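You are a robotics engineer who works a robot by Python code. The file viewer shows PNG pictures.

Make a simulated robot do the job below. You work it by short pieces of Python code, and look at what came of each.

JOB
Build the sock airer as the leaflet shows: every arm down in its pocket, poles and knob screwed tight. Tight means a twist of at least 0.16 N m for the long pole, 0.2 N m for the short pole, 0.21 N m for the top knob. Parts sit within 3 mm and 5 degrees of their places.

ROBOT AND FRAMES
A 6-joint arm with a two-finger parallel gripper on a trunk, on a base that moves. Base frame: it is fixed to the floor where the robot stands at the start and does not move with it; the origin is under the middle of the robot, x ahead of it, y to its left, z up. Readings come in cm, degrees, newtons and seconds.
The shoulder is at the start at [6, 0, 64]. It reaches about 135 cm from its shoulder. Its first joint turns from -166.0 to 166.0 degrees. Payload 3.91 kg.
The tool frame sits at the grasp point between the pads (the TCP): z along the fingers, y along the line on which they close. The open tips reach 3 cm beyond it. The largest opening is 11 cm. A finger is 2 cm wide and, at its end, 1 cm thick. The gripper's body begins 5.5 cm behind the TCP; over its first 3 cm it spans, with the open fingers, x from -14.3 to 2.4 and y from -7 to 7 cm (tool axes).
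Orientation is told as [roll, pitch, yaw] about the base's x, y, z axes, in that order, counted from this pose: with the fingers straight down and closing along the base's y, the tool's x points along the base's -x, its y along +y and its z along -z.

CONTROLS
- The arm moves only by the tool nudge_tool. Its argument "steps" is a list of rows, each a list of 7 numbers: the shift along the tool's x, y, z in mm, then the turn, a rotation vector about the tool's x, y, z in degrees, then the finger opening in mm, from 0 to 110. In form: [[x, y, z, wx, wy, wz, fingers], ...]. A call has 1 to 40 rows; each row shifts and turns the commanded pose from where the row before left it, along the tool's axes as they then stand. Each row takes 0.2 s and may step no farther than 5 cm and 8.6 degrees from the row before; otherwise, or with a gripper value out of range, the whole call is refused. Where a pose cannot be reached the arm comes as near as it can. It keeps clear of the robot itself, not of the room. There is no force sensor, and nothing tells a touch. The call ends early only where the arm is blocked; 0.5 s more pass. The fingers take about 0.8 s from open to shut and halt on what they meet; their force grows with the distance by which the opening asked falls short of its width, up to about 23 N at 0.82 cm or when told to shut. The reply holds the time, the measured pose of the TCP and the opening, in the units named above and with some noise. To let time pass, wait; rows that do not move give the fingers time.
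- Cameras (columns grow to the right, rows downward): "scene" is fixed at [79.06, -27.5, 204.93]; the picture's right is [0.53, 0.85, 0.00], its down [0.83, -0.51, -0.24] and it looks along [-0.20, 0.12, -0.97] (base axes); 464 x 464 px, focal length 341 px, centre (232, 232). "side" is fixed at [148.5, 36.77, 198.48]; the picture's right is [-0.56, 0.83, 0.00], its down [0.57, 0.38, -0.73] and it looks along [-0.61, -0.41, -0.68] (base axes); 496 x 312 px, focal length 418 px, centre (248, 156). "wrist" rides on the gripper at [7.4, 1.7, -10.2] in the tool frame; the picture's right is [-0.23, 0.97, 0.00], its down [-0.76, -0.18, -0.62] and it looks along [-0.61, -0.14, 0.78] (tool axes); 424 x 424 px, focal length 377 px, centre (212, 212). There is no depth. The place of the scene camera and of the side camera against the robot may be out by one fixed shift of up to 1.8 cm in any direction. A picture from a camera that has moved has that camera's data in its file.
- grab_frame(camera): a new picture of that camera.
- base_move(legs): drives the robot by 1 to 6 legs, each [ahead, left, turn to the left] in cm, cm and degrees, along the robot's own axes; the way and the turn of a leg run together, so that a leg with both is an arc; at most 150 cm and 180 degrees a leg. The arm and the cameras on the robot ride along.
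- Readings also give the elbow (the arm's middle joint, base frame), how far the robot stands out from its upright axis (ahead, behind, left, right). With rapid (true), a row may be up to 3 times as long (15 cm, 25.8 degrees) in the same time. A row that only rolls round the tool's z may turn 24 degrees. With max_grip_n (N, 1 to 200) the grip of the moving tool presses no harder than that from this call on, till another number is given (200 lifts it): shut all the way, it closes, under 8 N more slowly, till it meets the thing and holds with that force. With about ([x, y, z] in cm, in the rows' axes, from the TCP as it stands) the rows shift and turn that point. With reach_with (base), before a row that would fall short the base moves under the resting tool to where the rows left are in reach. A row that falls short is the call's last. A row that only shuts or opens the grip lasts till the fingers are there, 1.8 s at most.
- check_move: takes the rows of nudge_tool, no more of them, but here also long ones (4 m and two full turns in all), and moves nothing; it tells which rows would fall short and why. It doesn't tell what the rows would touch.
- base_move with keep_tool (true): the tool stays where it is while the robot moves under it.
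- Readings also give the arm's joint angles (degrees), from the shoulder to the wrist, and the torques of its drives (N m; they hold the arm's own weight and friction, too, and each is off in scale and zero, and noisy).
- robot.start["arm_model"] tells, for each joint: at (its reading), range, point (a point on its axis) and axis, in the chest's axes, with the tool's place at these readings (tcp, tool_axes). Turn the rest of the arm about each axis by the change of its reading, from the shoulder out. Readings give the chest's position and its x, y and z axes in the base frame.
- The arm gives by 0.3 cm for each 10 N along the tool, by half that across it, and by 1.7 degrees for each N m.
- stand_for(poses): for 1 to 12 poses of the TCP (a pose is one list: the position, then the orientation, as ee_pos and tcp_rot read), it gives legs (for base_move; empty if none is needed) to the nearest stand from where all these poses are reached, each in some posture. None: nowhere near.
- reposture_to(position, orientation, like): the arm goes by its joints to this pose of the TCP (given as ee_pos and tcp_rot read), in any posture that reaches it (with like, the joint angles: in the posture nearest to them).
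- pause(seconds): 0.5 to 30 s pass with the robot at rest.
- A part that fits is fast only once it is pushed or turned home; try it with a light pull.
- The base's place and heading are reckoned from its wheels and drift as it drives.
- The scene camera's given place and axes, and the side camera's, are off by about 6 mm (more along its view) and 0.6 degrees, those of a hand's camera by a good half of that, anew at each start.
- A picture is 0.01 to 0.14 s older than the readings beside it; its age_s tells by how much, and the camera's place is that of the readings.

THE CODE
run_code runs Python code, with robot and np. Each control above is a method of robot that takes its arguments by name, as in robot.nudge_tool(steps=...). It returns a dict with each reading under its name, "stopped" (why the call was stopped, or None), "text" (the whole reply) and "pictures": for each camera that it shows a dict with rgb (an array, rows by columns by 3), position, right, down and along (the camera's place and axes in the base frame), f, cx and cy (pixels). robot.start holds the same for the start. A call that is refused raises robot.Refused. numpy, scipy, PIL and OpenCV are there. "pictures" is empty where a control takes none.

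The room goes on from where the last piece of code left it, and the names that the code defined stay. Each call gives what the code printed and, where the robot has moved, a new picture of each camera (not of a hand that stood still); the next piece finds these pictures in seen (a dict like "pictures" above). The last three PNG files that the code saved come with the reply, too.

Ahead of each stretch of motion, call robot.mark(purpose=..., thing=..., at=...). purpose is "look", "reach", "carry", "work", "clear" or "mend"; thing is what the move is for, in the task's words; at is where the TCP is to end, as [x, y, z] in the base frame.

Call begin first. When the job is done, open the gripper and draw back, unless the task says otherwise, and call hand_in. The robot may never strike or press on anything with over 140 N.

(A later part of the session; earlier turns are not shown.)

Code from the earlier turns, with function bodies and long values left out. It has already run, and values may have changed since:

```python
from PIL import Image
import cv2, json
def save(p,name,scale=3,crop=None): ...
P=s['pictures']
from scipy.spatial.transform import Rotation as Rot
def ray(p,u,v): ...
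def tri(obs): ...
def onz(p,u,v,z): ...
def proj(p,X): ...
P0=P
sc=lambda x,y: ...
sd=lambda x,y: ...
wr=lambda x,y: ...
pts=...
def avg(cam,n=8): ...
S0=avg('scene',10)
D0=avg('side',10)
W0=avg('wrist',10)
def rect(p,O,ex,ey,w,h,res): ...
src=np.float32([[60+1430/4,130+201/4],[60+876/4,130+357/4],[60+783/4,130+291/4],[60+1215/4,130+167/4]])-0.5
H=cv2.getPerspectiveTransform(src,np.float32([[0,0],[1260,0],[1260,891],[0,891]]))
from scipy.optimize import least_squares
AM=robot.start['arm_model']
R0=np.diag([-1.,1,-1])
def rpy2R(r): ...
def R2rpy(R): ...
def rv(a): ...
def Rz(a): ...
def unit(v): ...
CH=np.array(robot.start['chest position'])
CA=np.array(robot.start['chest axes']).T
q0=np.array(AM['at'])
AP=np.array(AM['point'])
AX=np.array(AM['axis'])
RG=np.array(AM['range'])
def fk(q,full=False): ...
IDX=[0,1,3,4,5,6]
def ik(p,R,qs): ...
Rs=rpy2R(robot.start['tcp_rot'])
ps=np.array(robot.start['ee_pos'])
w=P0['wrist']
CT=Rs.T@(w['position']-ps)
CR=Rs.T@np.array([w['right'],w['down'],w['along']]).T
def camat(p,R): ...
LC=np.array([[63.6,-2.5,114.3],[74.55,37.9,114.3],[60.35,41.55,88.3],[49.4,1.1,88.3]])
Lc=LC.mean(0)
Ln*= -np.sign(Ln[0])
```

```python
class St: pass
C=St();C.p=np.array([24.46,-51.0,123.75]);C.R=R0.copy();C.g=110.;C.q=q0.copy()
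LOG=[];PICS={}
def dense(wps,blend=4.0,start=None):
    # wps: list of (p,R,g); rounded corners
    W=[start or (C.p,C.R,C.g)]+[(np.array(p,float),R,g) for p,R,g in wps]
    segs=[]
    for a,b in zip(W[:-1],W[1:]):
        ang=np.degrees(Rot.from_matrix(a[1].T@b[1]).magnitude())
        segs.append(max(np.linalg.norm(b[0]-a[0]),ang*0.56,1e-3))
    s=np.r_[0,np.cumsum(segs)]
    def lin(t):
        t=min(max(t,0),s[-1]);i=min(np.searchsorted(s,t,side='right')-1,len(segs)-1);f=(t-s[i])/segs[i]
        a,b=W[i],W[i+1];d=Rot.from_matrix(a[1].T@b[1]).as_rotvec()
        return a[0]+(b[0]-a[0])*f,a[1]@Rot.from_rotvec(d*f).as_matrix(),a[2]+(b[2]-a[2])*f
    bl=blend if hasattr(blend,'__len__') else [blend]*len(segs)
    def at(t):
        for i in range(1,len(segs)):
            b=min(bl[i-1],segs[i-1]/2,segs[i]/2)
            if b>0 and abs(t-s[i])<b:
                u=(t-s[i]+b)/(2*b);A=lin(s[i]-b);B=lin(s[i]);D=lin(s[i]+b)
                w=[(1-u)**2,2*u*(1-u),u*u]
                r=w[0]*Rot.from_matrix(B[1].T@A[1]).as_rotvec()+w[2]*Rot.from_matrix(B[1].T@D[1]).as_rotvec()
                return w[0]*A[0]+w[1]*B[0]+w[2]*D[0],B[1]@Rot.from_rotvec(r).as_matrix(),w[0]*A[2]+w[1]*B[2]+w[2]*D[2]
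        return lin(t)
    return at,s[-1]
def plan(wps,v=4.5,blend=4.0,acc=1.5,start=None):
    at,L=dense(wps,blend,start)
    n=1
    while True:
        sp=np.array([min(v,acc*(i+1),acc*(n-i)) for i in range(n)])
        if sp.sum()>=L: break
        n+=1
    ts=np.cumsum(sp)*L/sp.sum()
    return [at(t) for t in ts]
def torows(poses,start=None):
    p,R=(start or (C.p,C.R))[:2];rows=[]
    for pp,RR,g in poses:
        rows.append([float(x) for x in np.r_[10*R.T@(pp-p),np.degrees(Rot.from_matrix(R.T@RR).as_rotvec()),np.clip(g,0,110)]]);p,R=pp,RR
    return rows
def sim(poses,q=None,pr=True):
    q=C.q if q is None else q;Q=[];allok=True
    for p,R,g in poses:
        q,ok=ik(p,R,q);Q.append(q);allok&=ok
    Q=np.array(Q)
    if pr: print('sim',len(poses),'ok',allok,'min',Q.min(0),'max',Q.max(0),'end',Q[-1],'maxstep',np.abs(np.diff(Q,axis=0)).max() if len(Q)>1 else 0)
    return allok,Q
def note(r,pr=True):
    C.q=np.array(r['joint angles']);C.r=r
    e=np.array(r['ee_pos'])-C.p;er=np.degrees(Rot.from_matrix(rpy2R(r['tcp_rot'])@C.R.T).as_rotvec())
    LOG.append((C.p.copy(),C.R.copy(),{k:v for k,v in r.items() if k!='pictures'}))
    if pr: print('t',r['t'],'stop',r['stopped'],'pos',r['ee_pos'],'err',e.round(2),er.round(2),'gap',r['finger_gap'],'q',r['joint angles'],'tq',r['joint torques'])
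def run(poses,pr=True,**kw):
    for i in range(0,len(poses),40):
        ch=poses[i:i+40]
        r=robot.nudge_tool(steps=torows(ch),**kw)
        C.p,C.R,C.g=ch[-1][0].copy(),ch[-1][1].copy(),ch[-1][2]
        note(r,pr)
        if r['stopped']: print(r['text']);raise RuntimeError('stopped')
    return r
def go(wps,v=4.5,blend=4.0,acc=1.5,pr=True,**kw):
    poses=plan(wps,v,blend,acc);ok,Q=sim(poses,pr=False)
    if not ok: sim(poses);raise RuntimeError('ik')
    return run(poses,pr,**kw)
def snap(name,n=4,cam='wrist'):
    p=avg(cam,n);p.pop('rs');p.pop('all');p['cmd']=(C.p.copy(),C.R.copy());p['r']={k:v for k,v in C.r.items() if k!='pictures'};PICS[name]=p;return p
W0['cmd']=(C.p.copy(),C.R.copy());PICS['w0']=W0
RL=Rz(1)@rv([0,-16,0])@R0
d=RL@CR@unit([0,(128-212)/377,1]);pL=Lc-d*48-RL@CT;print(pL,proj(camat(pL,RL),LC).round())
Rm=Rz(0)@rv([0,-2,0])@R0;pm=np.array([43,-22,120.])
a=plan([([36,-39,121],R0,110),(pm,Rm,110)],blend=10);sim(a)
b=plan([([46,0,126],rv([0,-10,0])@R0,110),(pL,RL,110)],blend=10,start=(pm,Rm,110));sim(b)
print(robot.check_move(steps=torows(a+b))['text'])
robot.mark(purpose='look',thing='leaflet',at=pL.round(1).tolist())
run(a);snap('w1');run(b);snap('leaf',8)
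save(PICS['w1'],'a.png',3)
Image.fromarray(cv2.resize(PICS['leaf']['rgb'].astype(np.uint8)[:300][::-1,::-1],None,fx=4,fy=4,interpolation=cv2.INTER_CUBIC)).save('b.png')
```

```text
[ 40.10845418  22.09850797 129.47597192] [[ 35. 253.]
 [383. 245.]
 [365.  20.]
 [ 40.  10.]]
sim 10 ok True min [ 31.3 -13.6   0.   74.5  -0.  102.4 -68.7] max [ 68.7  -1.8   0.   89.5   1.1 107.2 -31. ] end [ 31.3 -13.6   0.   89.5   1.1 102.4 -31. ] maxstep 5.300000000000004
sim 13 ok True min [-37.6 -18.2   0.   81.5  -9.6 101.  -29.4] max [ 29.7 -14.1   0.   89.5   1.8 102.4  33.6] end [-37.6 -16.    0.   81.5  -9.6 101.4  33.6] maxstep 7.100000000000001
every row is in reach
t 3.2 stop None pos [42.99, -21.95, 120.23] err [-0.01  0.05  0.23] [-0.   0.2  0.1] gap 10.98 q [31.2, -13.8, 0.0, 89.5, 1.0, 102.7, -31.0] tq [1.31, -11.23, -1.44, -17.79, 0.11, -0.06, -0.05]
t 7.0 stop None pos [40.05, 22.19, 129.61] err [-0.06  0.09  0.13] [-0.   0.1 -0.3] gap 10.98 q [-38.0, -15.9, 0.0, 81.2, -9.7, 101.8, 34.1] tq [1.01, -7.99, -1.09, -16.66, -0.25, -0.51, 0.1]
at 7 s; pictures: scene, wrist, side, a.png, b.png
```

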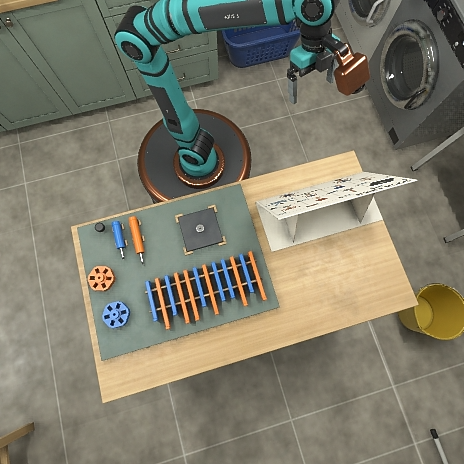

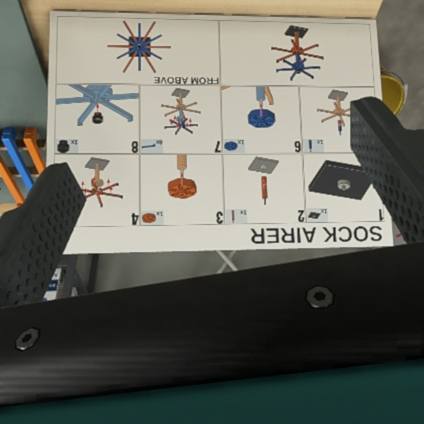

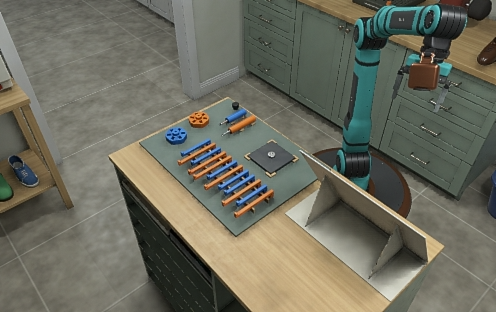

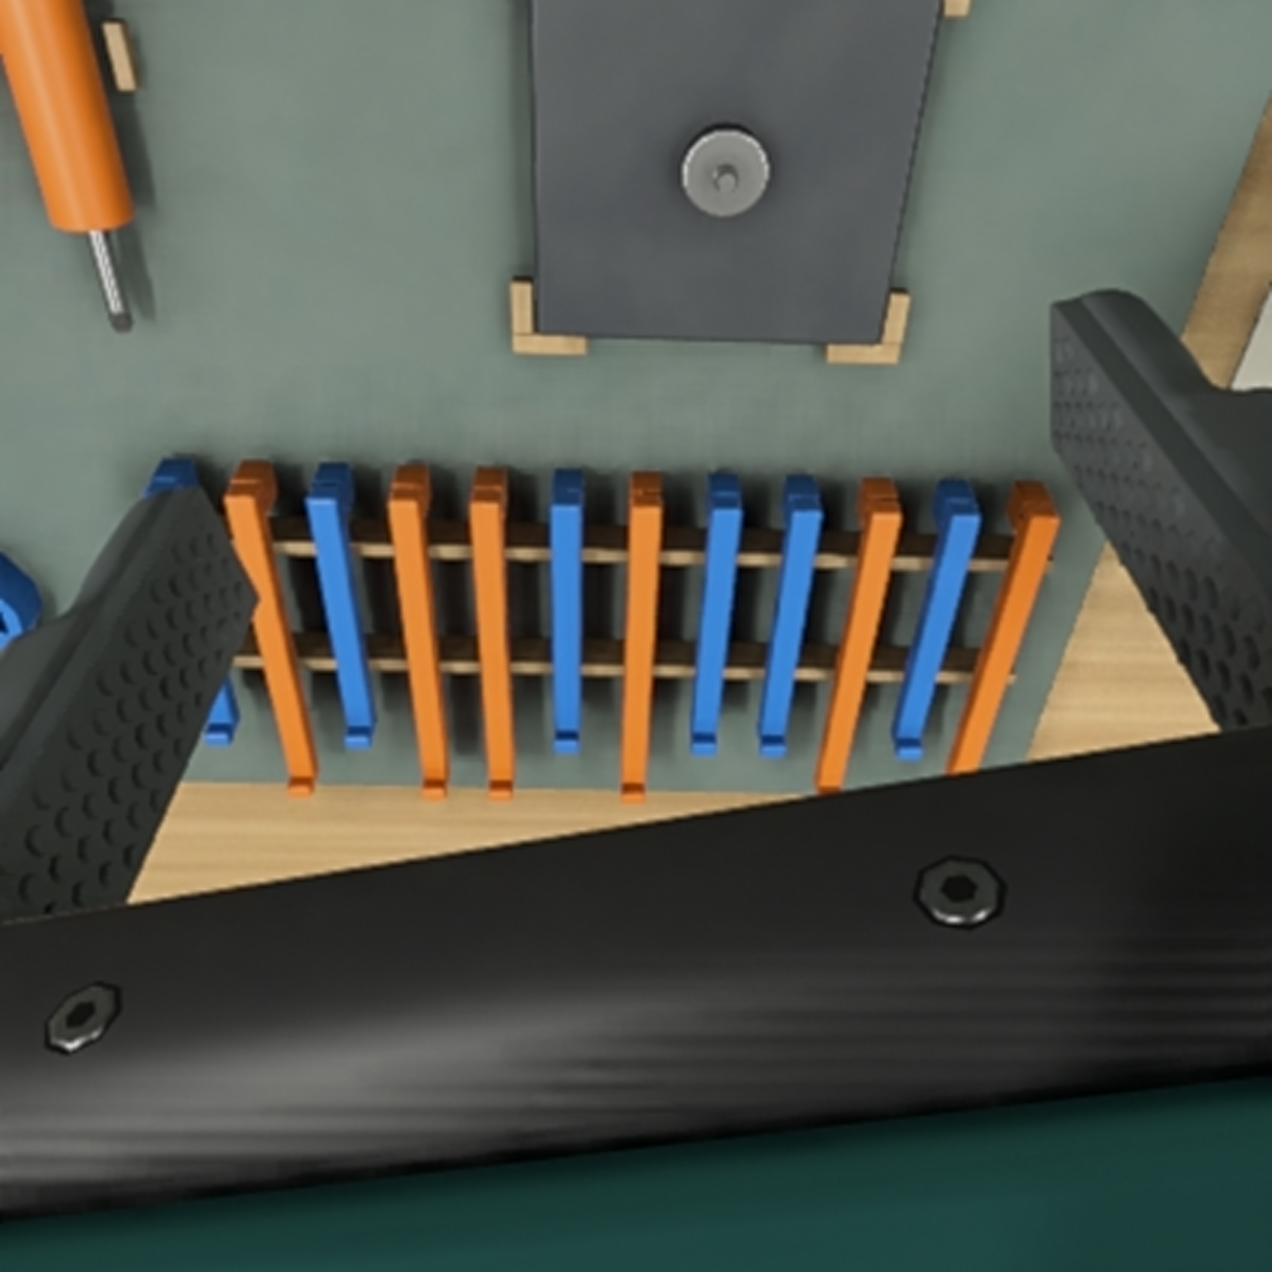

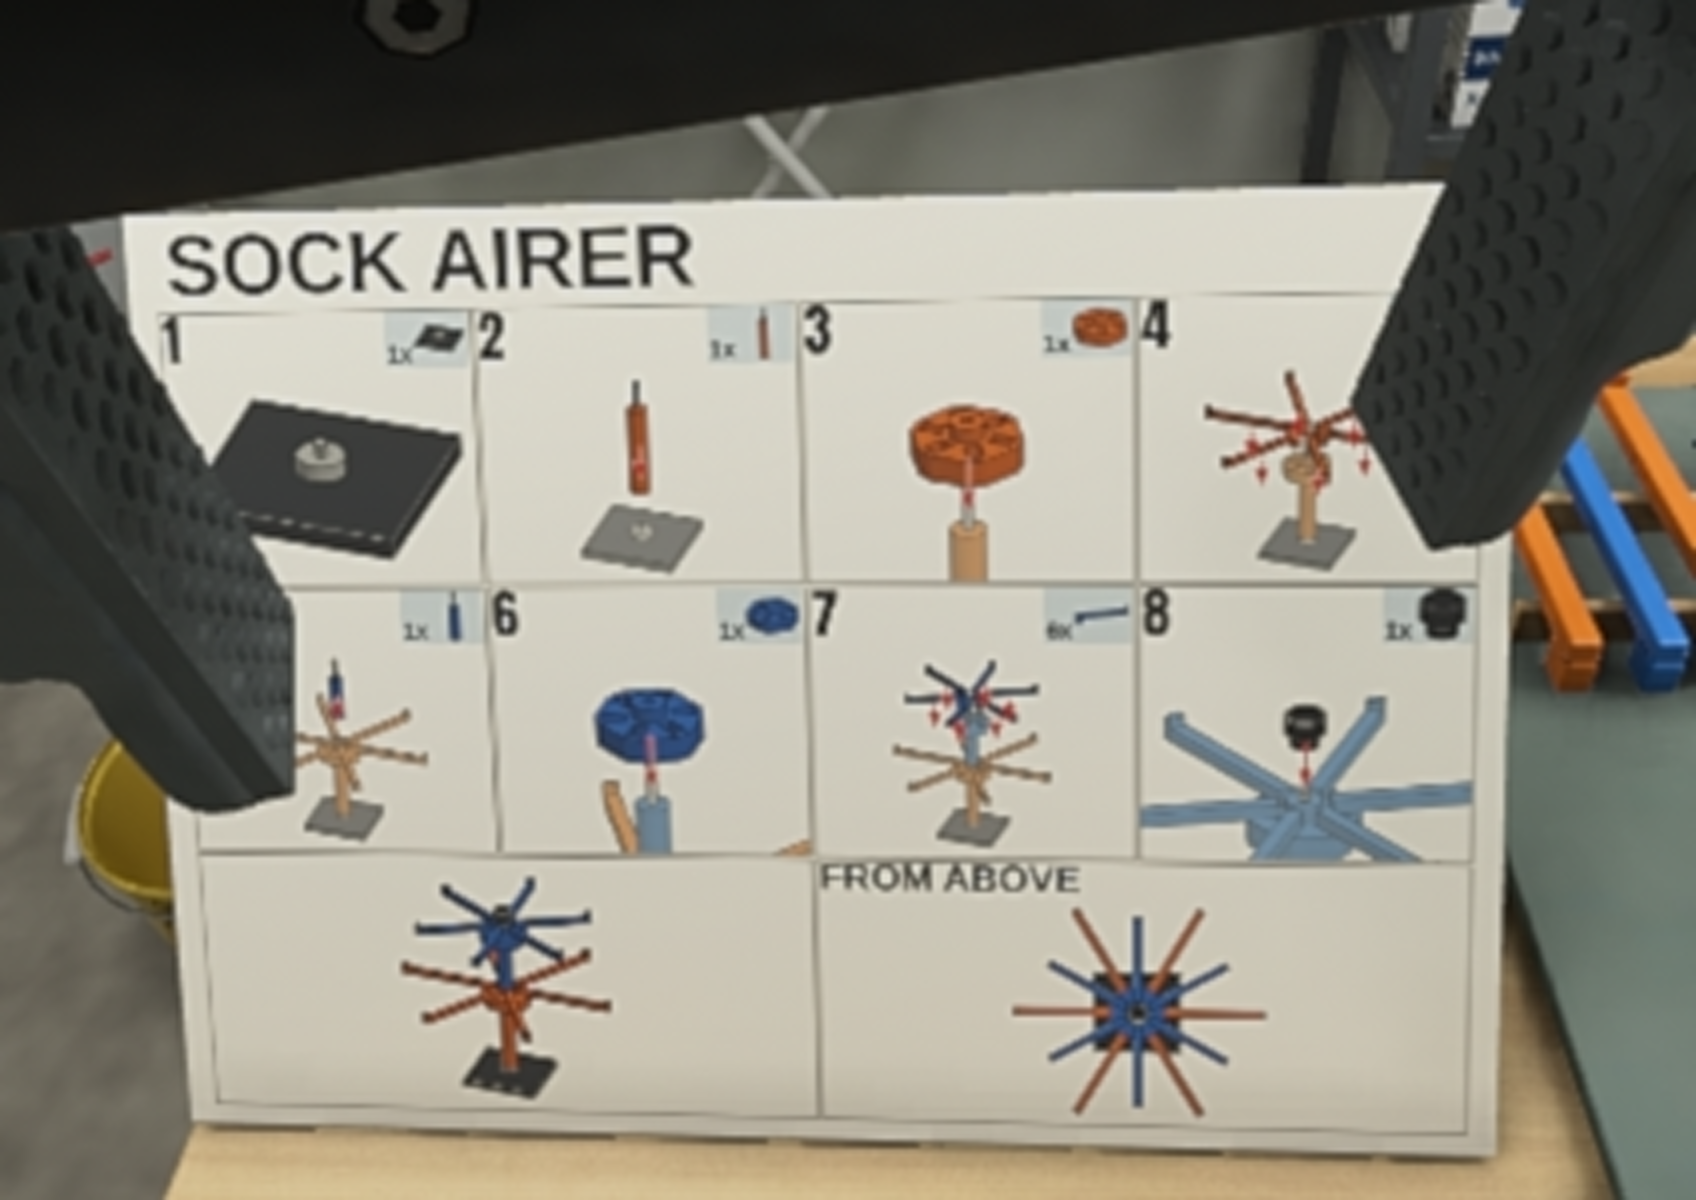

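```python
L=snap('leaf',20)
im=L['rgb'].astype(np.uint8)[:300][::-1,::-1]
def crop(x0,y0,x1,y1,s): return cv2.resize(im[y0//4:y1//4,x0//4:x1//4],None,fx=s,fy=s,interpolation=cv2.INTER_LANCZOS4)
Image.fromarray(crop(150,290,830,860,8)).save('a.png')
Image.fromarray(crop(800,290,1480,860,8)).save('b.png')
Image.fromarray(crop(360,850,1320,1140,7)).save('c.png')
```

```text
at 7 s; pictures: a.png, b.png, c.png
```

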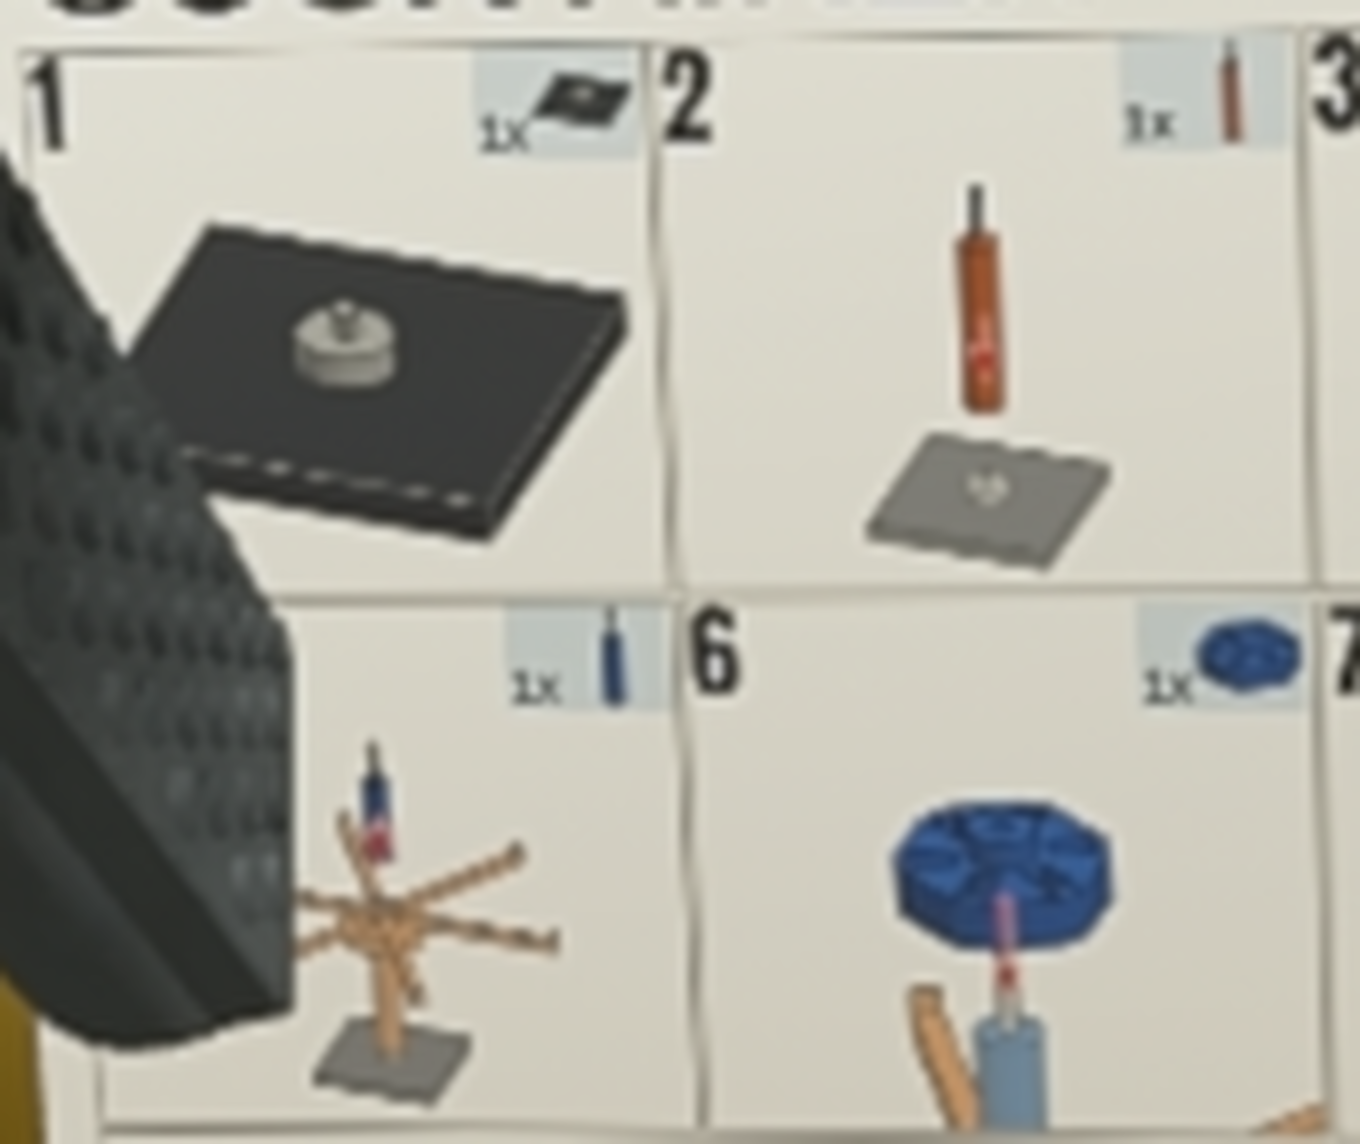

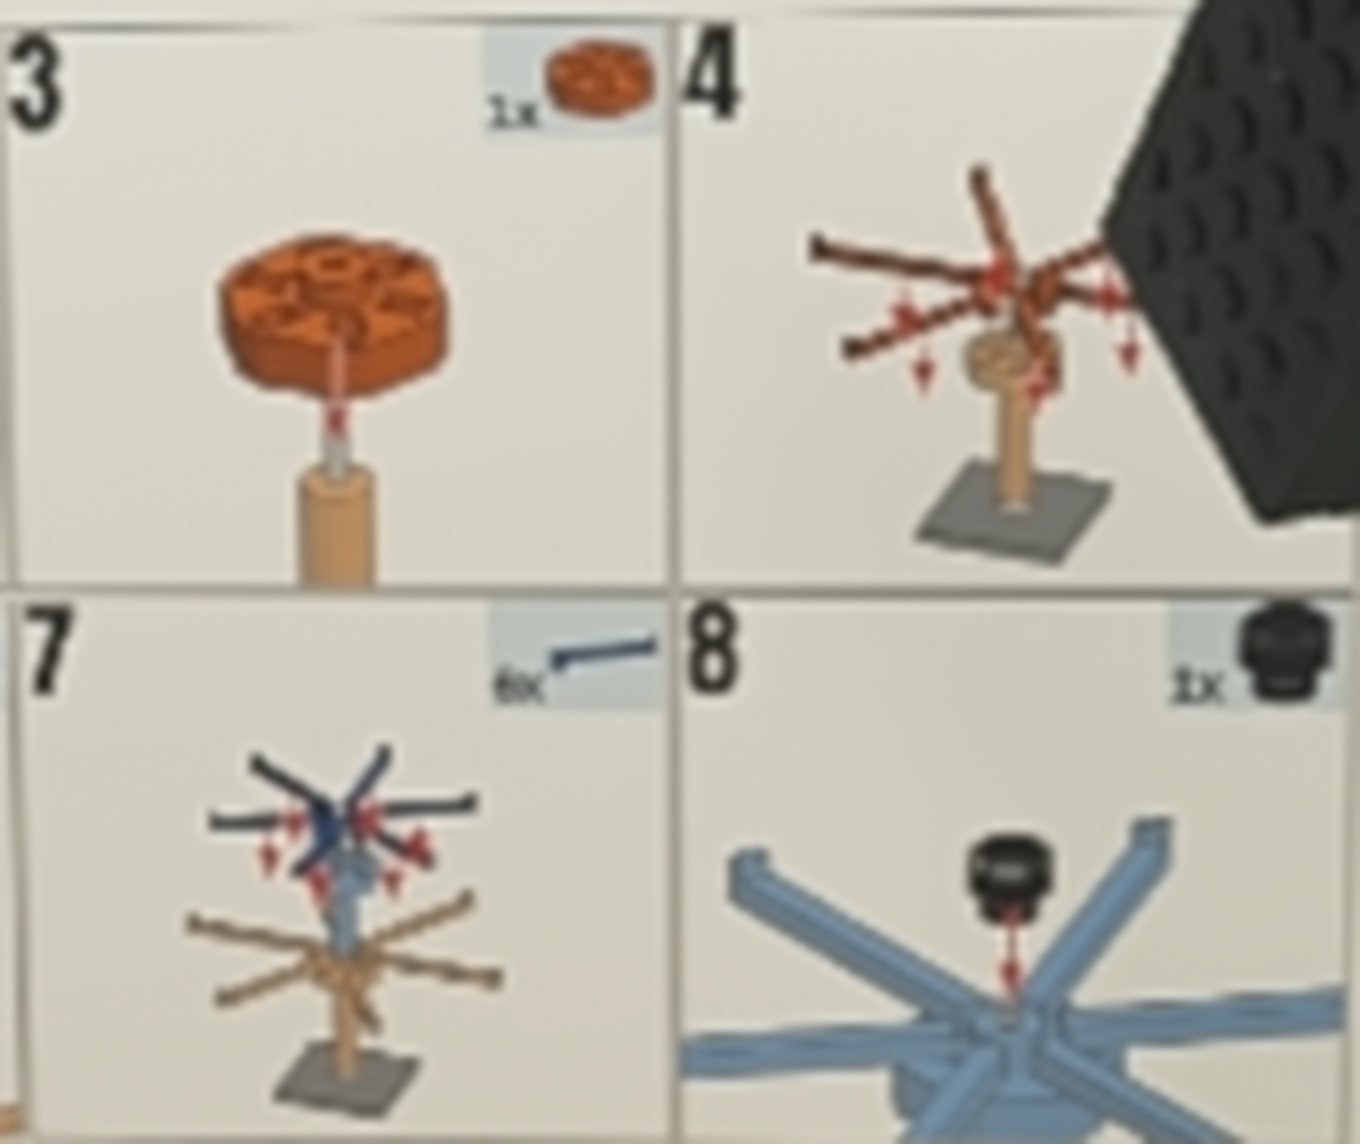

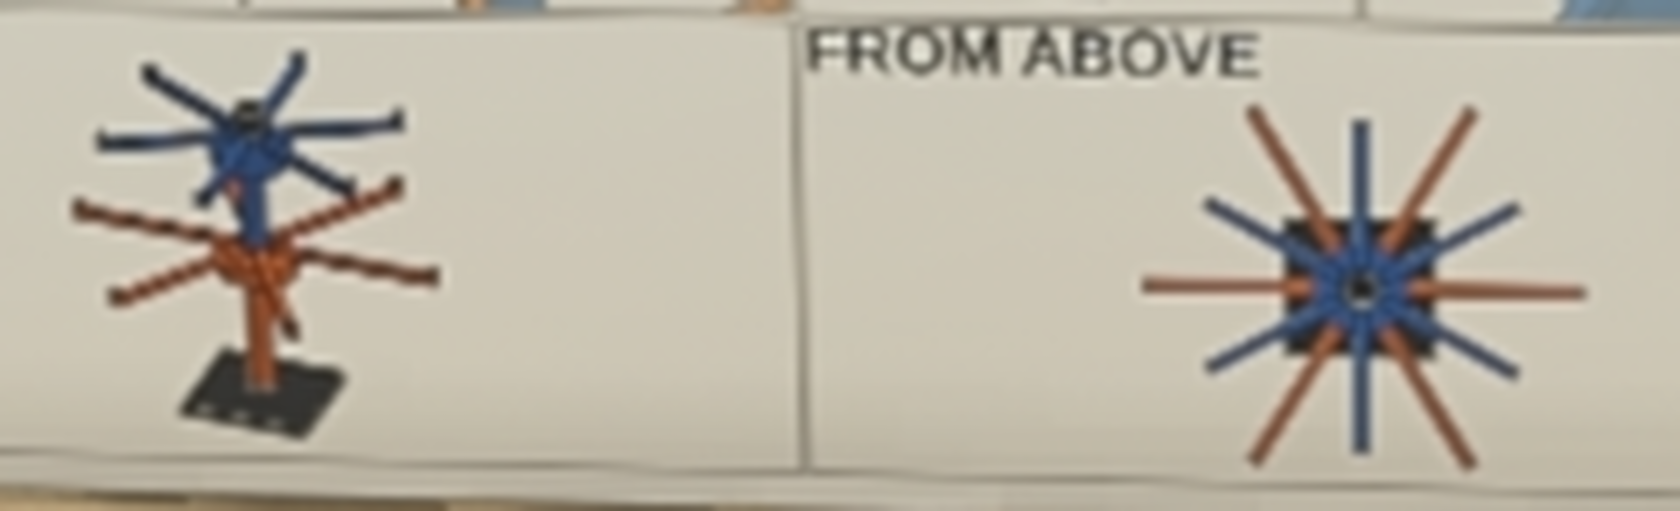

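```python
for k in('w0','w1','leaf'):
    p=PICS[k];M=np.array([p['right'],p['down'],p['along']]).T
    cp,cR=p['cmd']
    print(k,(cR.T@(p['position']-cp)).round(2),np.degrees(Rot.from_matrix(cR.T@M).as_rotvec()).round(2))
    if 'r' in p:
        rR=rpy2R(p['r']['tcp_rot']);print('  rd',(rR.T@(p['position']-p['r']['ee_pos'])).round(2),np.degrees(Rot.from_matrix(rR.T@M).as_rotvec()).round(2), fk(p['r']['joint angles'])[0])
p=seen['wrist'];print({a:b for a,b in p.items() if a!='rgb'}, PICS['leaf']['position'],PICS['leaf']['along'])
S1=avg('scene',8);D1=avg('side',8)
save(S1,'a.png',10,(270,0,390,120));save(D1,'b.png',10,(380,0,490,125))
A=np.hstack([cv2.resize(S0['rgb'][120:240,0:110].astype(np.uint8),None,fx=8,fy=8,interpolation=cv2.INTER_CUBIC)[:900],np.pad(cv2.resize(D0['rgb'][0:60,195:275].astype(np.uint8),None,fx=10,fy=10,interpolation=cv2.INTER_CUBIC),((0,300),(0,0),(0,0)))])
Image.fromarray(A).save('c.png')
```

```text
w0 [  7.4    1.74 -10.09] [-27.47 -34.45  98.72]
w1 [  7.5    1.73 -10.18] [-27.17 -34.48  98.74]
  rd [ 7.53  1.69 -9.92] [-27.33 -34.66  98.81] [ 42.73626182 -21.80813894 120.16915063]
leaf [  7.3    1.76 -10.33] [-27.08 -34.5   98.91]
  rd [  7.3    1.62 -10.17] [-27.29 -34.4   98.65] [ 39.89308973  22.30865589 129.61435141]
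{'position': array([ 30.22,  23.69, 137.39]), 'right': array([0.2049, 0.9769, 0.0608]), 'down': array([ 0.5663, -0.169 ,  0.8067]), 'along': array([ 0.7984, -0.1308, -0.5878]), 'f': 377.1, 'cx': 212.0, 'cy': 212.0, 'age_s': 0.11} [ 30.22  23.69 137.39] [ 0.7984 -0.1308 -0.5878]
at 7 s; pictures: a.png, b.png, c.png
```

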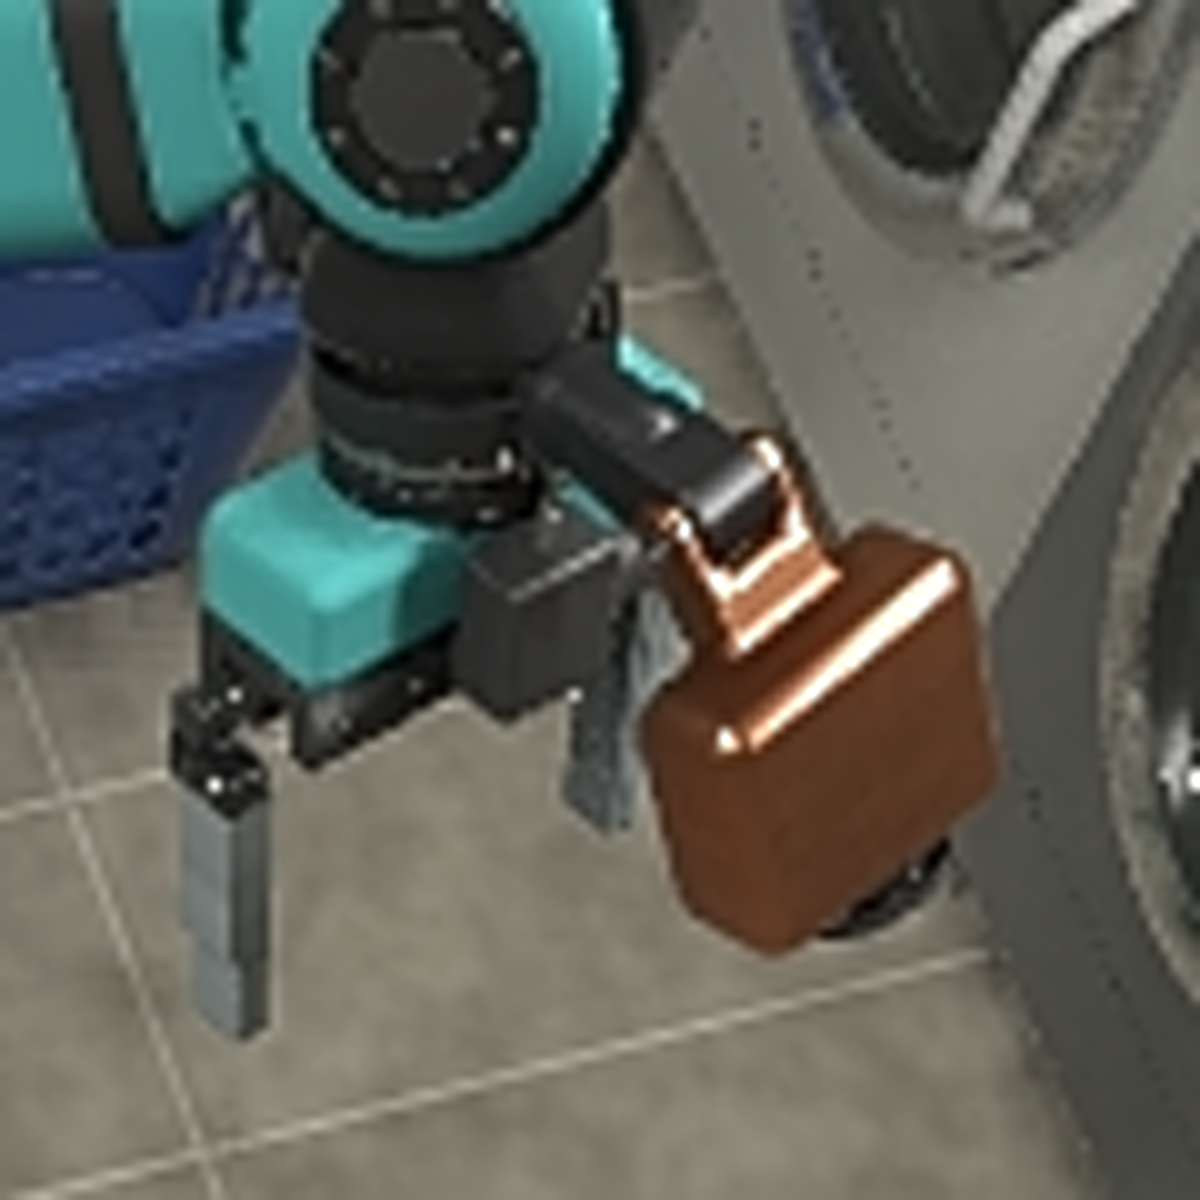

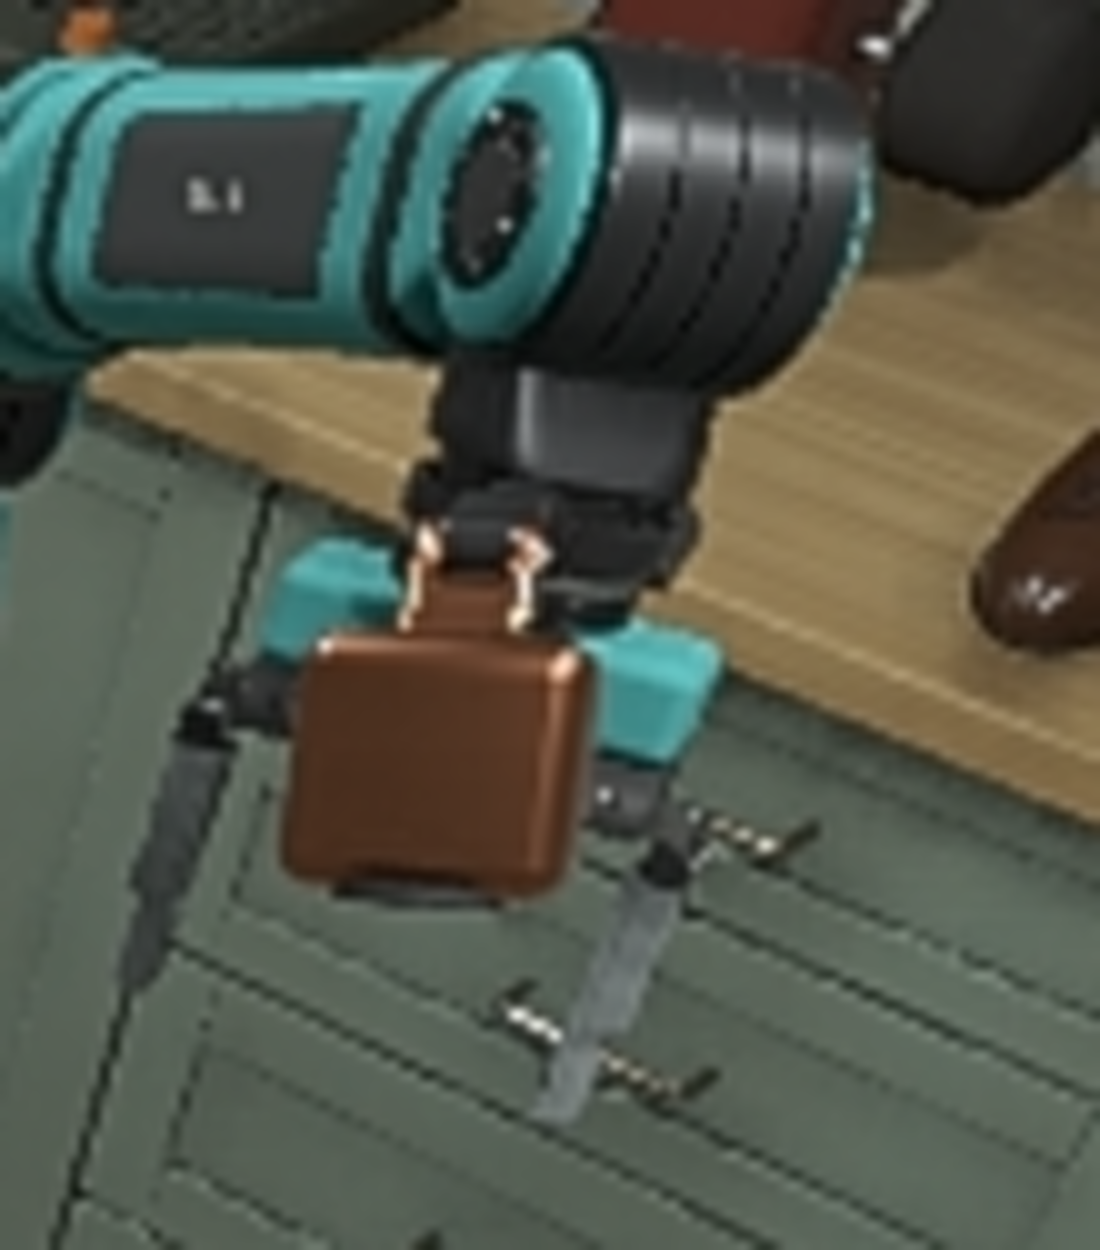

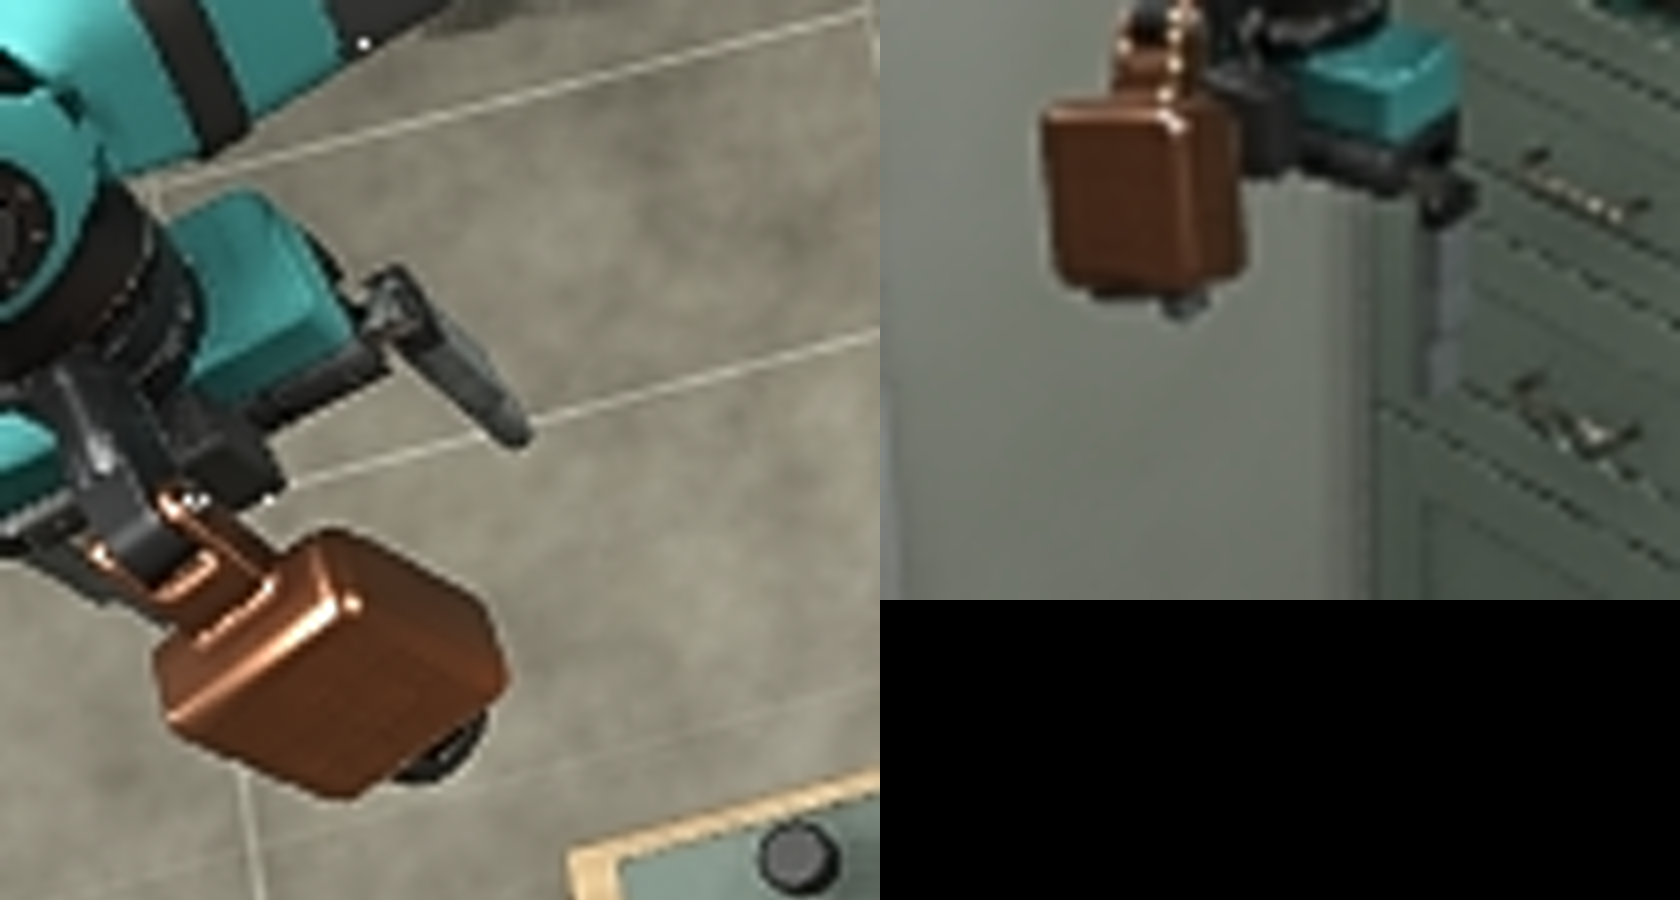

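```python
for i in range(5):
    r=robot.pause(seconds=0.5);q=robot.grab_frame(camera='wrist')['pictures']['wrist']
    print(r['ee_pos'],r['tcp_rot'],r['joint angles'],r['joint torques'],q['position'],q['along'])
def grid(p,name,crop,s,marks=None,step=10):
    im=np.asarray(p['rgb'] if isinstance(p,dict) else p).clip(0,255).astype(np.uint8)
    x0,y0,x1,y1=crop
    im=cv2.resize(np.ascontiguousarray(im[y0:y1,x0:x1]),None,fx=s,fy=s,interpolation=cv2.INTER_CUBIC)
    if step:
        for x in range(-(-x0//step)*step,x1,step):
            cv2.line(im,((x-x0)*s,0),((x-x0)*s,8),(255,255,0),1);cv2.putText(im,str(x),((x-x0)*s+2,20),0,0.4,(255,255,0),1)
        for y in range(-(-y0//step)*step,y1,step):
            cv2.line(im,(0,(y-y0)*s),(8,(y-y0)*s),(255,255,0),1);cv2.putText(im,str(y),(10,(y-y0)*s+4),0,0.4,(255,255,0),1)
    for m in marks or []:
        col=m[1] if isinstance(m,tuple) else (0,255,0);m=np.asarray(m[0] if isinstance(m,tuple) else m,float).reshape(-1,2)
        pts=((m-[x0,y0])*s*16-8).round().astype(np.int32)
        if len(m)==1: cv2.drawMarker(im,tuple(int(v) for v in pts[0]//16),col,cv2.MARKER_CROSS,9,1)
        else: cv2.polylines(im,[pts],False,col,1,cv2.LINE_AA,4)
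    if name: Image.fromarray(im).save(name)
    return im
grid(W0,'a.png',(200,30,380,200),8)
grid(PICS['w1'],'b.png',(160,0,330,130),9)
grid(PICS['w1'],'c.png',(40,140,230,280),8)
```

```text
[40.05, 22.2, 129.6] [0.0, -15.9, 0.7] [-38.0, -16.0, 0.0, 81.2, -9.7, 101.8, 34.1] [-0.78, -7.55, -0.79, -16.35, -0.17, -0.38, 0.05] [ 30.22  23.69 137.38] [ 0.7984 -0.1309 -0.5877]
[40.05, 22.2, 129.61] [0.0, -15.9, 0.7] [-38.0, -16.0, 0.0, 81.2, -9.7, 101.8, 34.1] [0.5, -6.57, -0.85, -16.38, -0.37, -0.34, 0.06] [ 30.22  23.69 137.39] [ 0.7984 -0.1309 -0.5877]
[40.05, 22.2, 129.61] [0.0, -15.9, 0.7] [-38.0, -16.0, 0.0, 81.2, -9.7, 101.8, 34.1] [0.39, -6.99, -2.29, -16.57, -0.32, -0.53, -0.06] [ 30.22  23.69 137.39] [ 0.7984 -0.1309 -0.5877]
[40.05, 22.2, 129.61] [0.0, -15.9, 0.7] [-38.0, -16.0, 0.0, 81.2, -9.7, 101.8, 34.1] [-0.4, -7.47, -1.86, -16.12, -0.29, -0.56, -0.08] [ 30.22  23.69 137.39] [ 0.7985 -0.1309 -0.5877]
[40.05, 22.2, 129.61] [0.0, -15.9, 0.7] [-38.0, -16.0, 0.0, 81.2, -9.7, 101.8, 34.1] [0.1, -7.7, -1.6, -15.91, -0.26, -0.42, 0.03] [ 30.22  23.69 137.38] [ 0.7984 -0.1309 -0.5877]
at 10 s; pictures: scene, wrist, side, a.png, b.png, c.png
```

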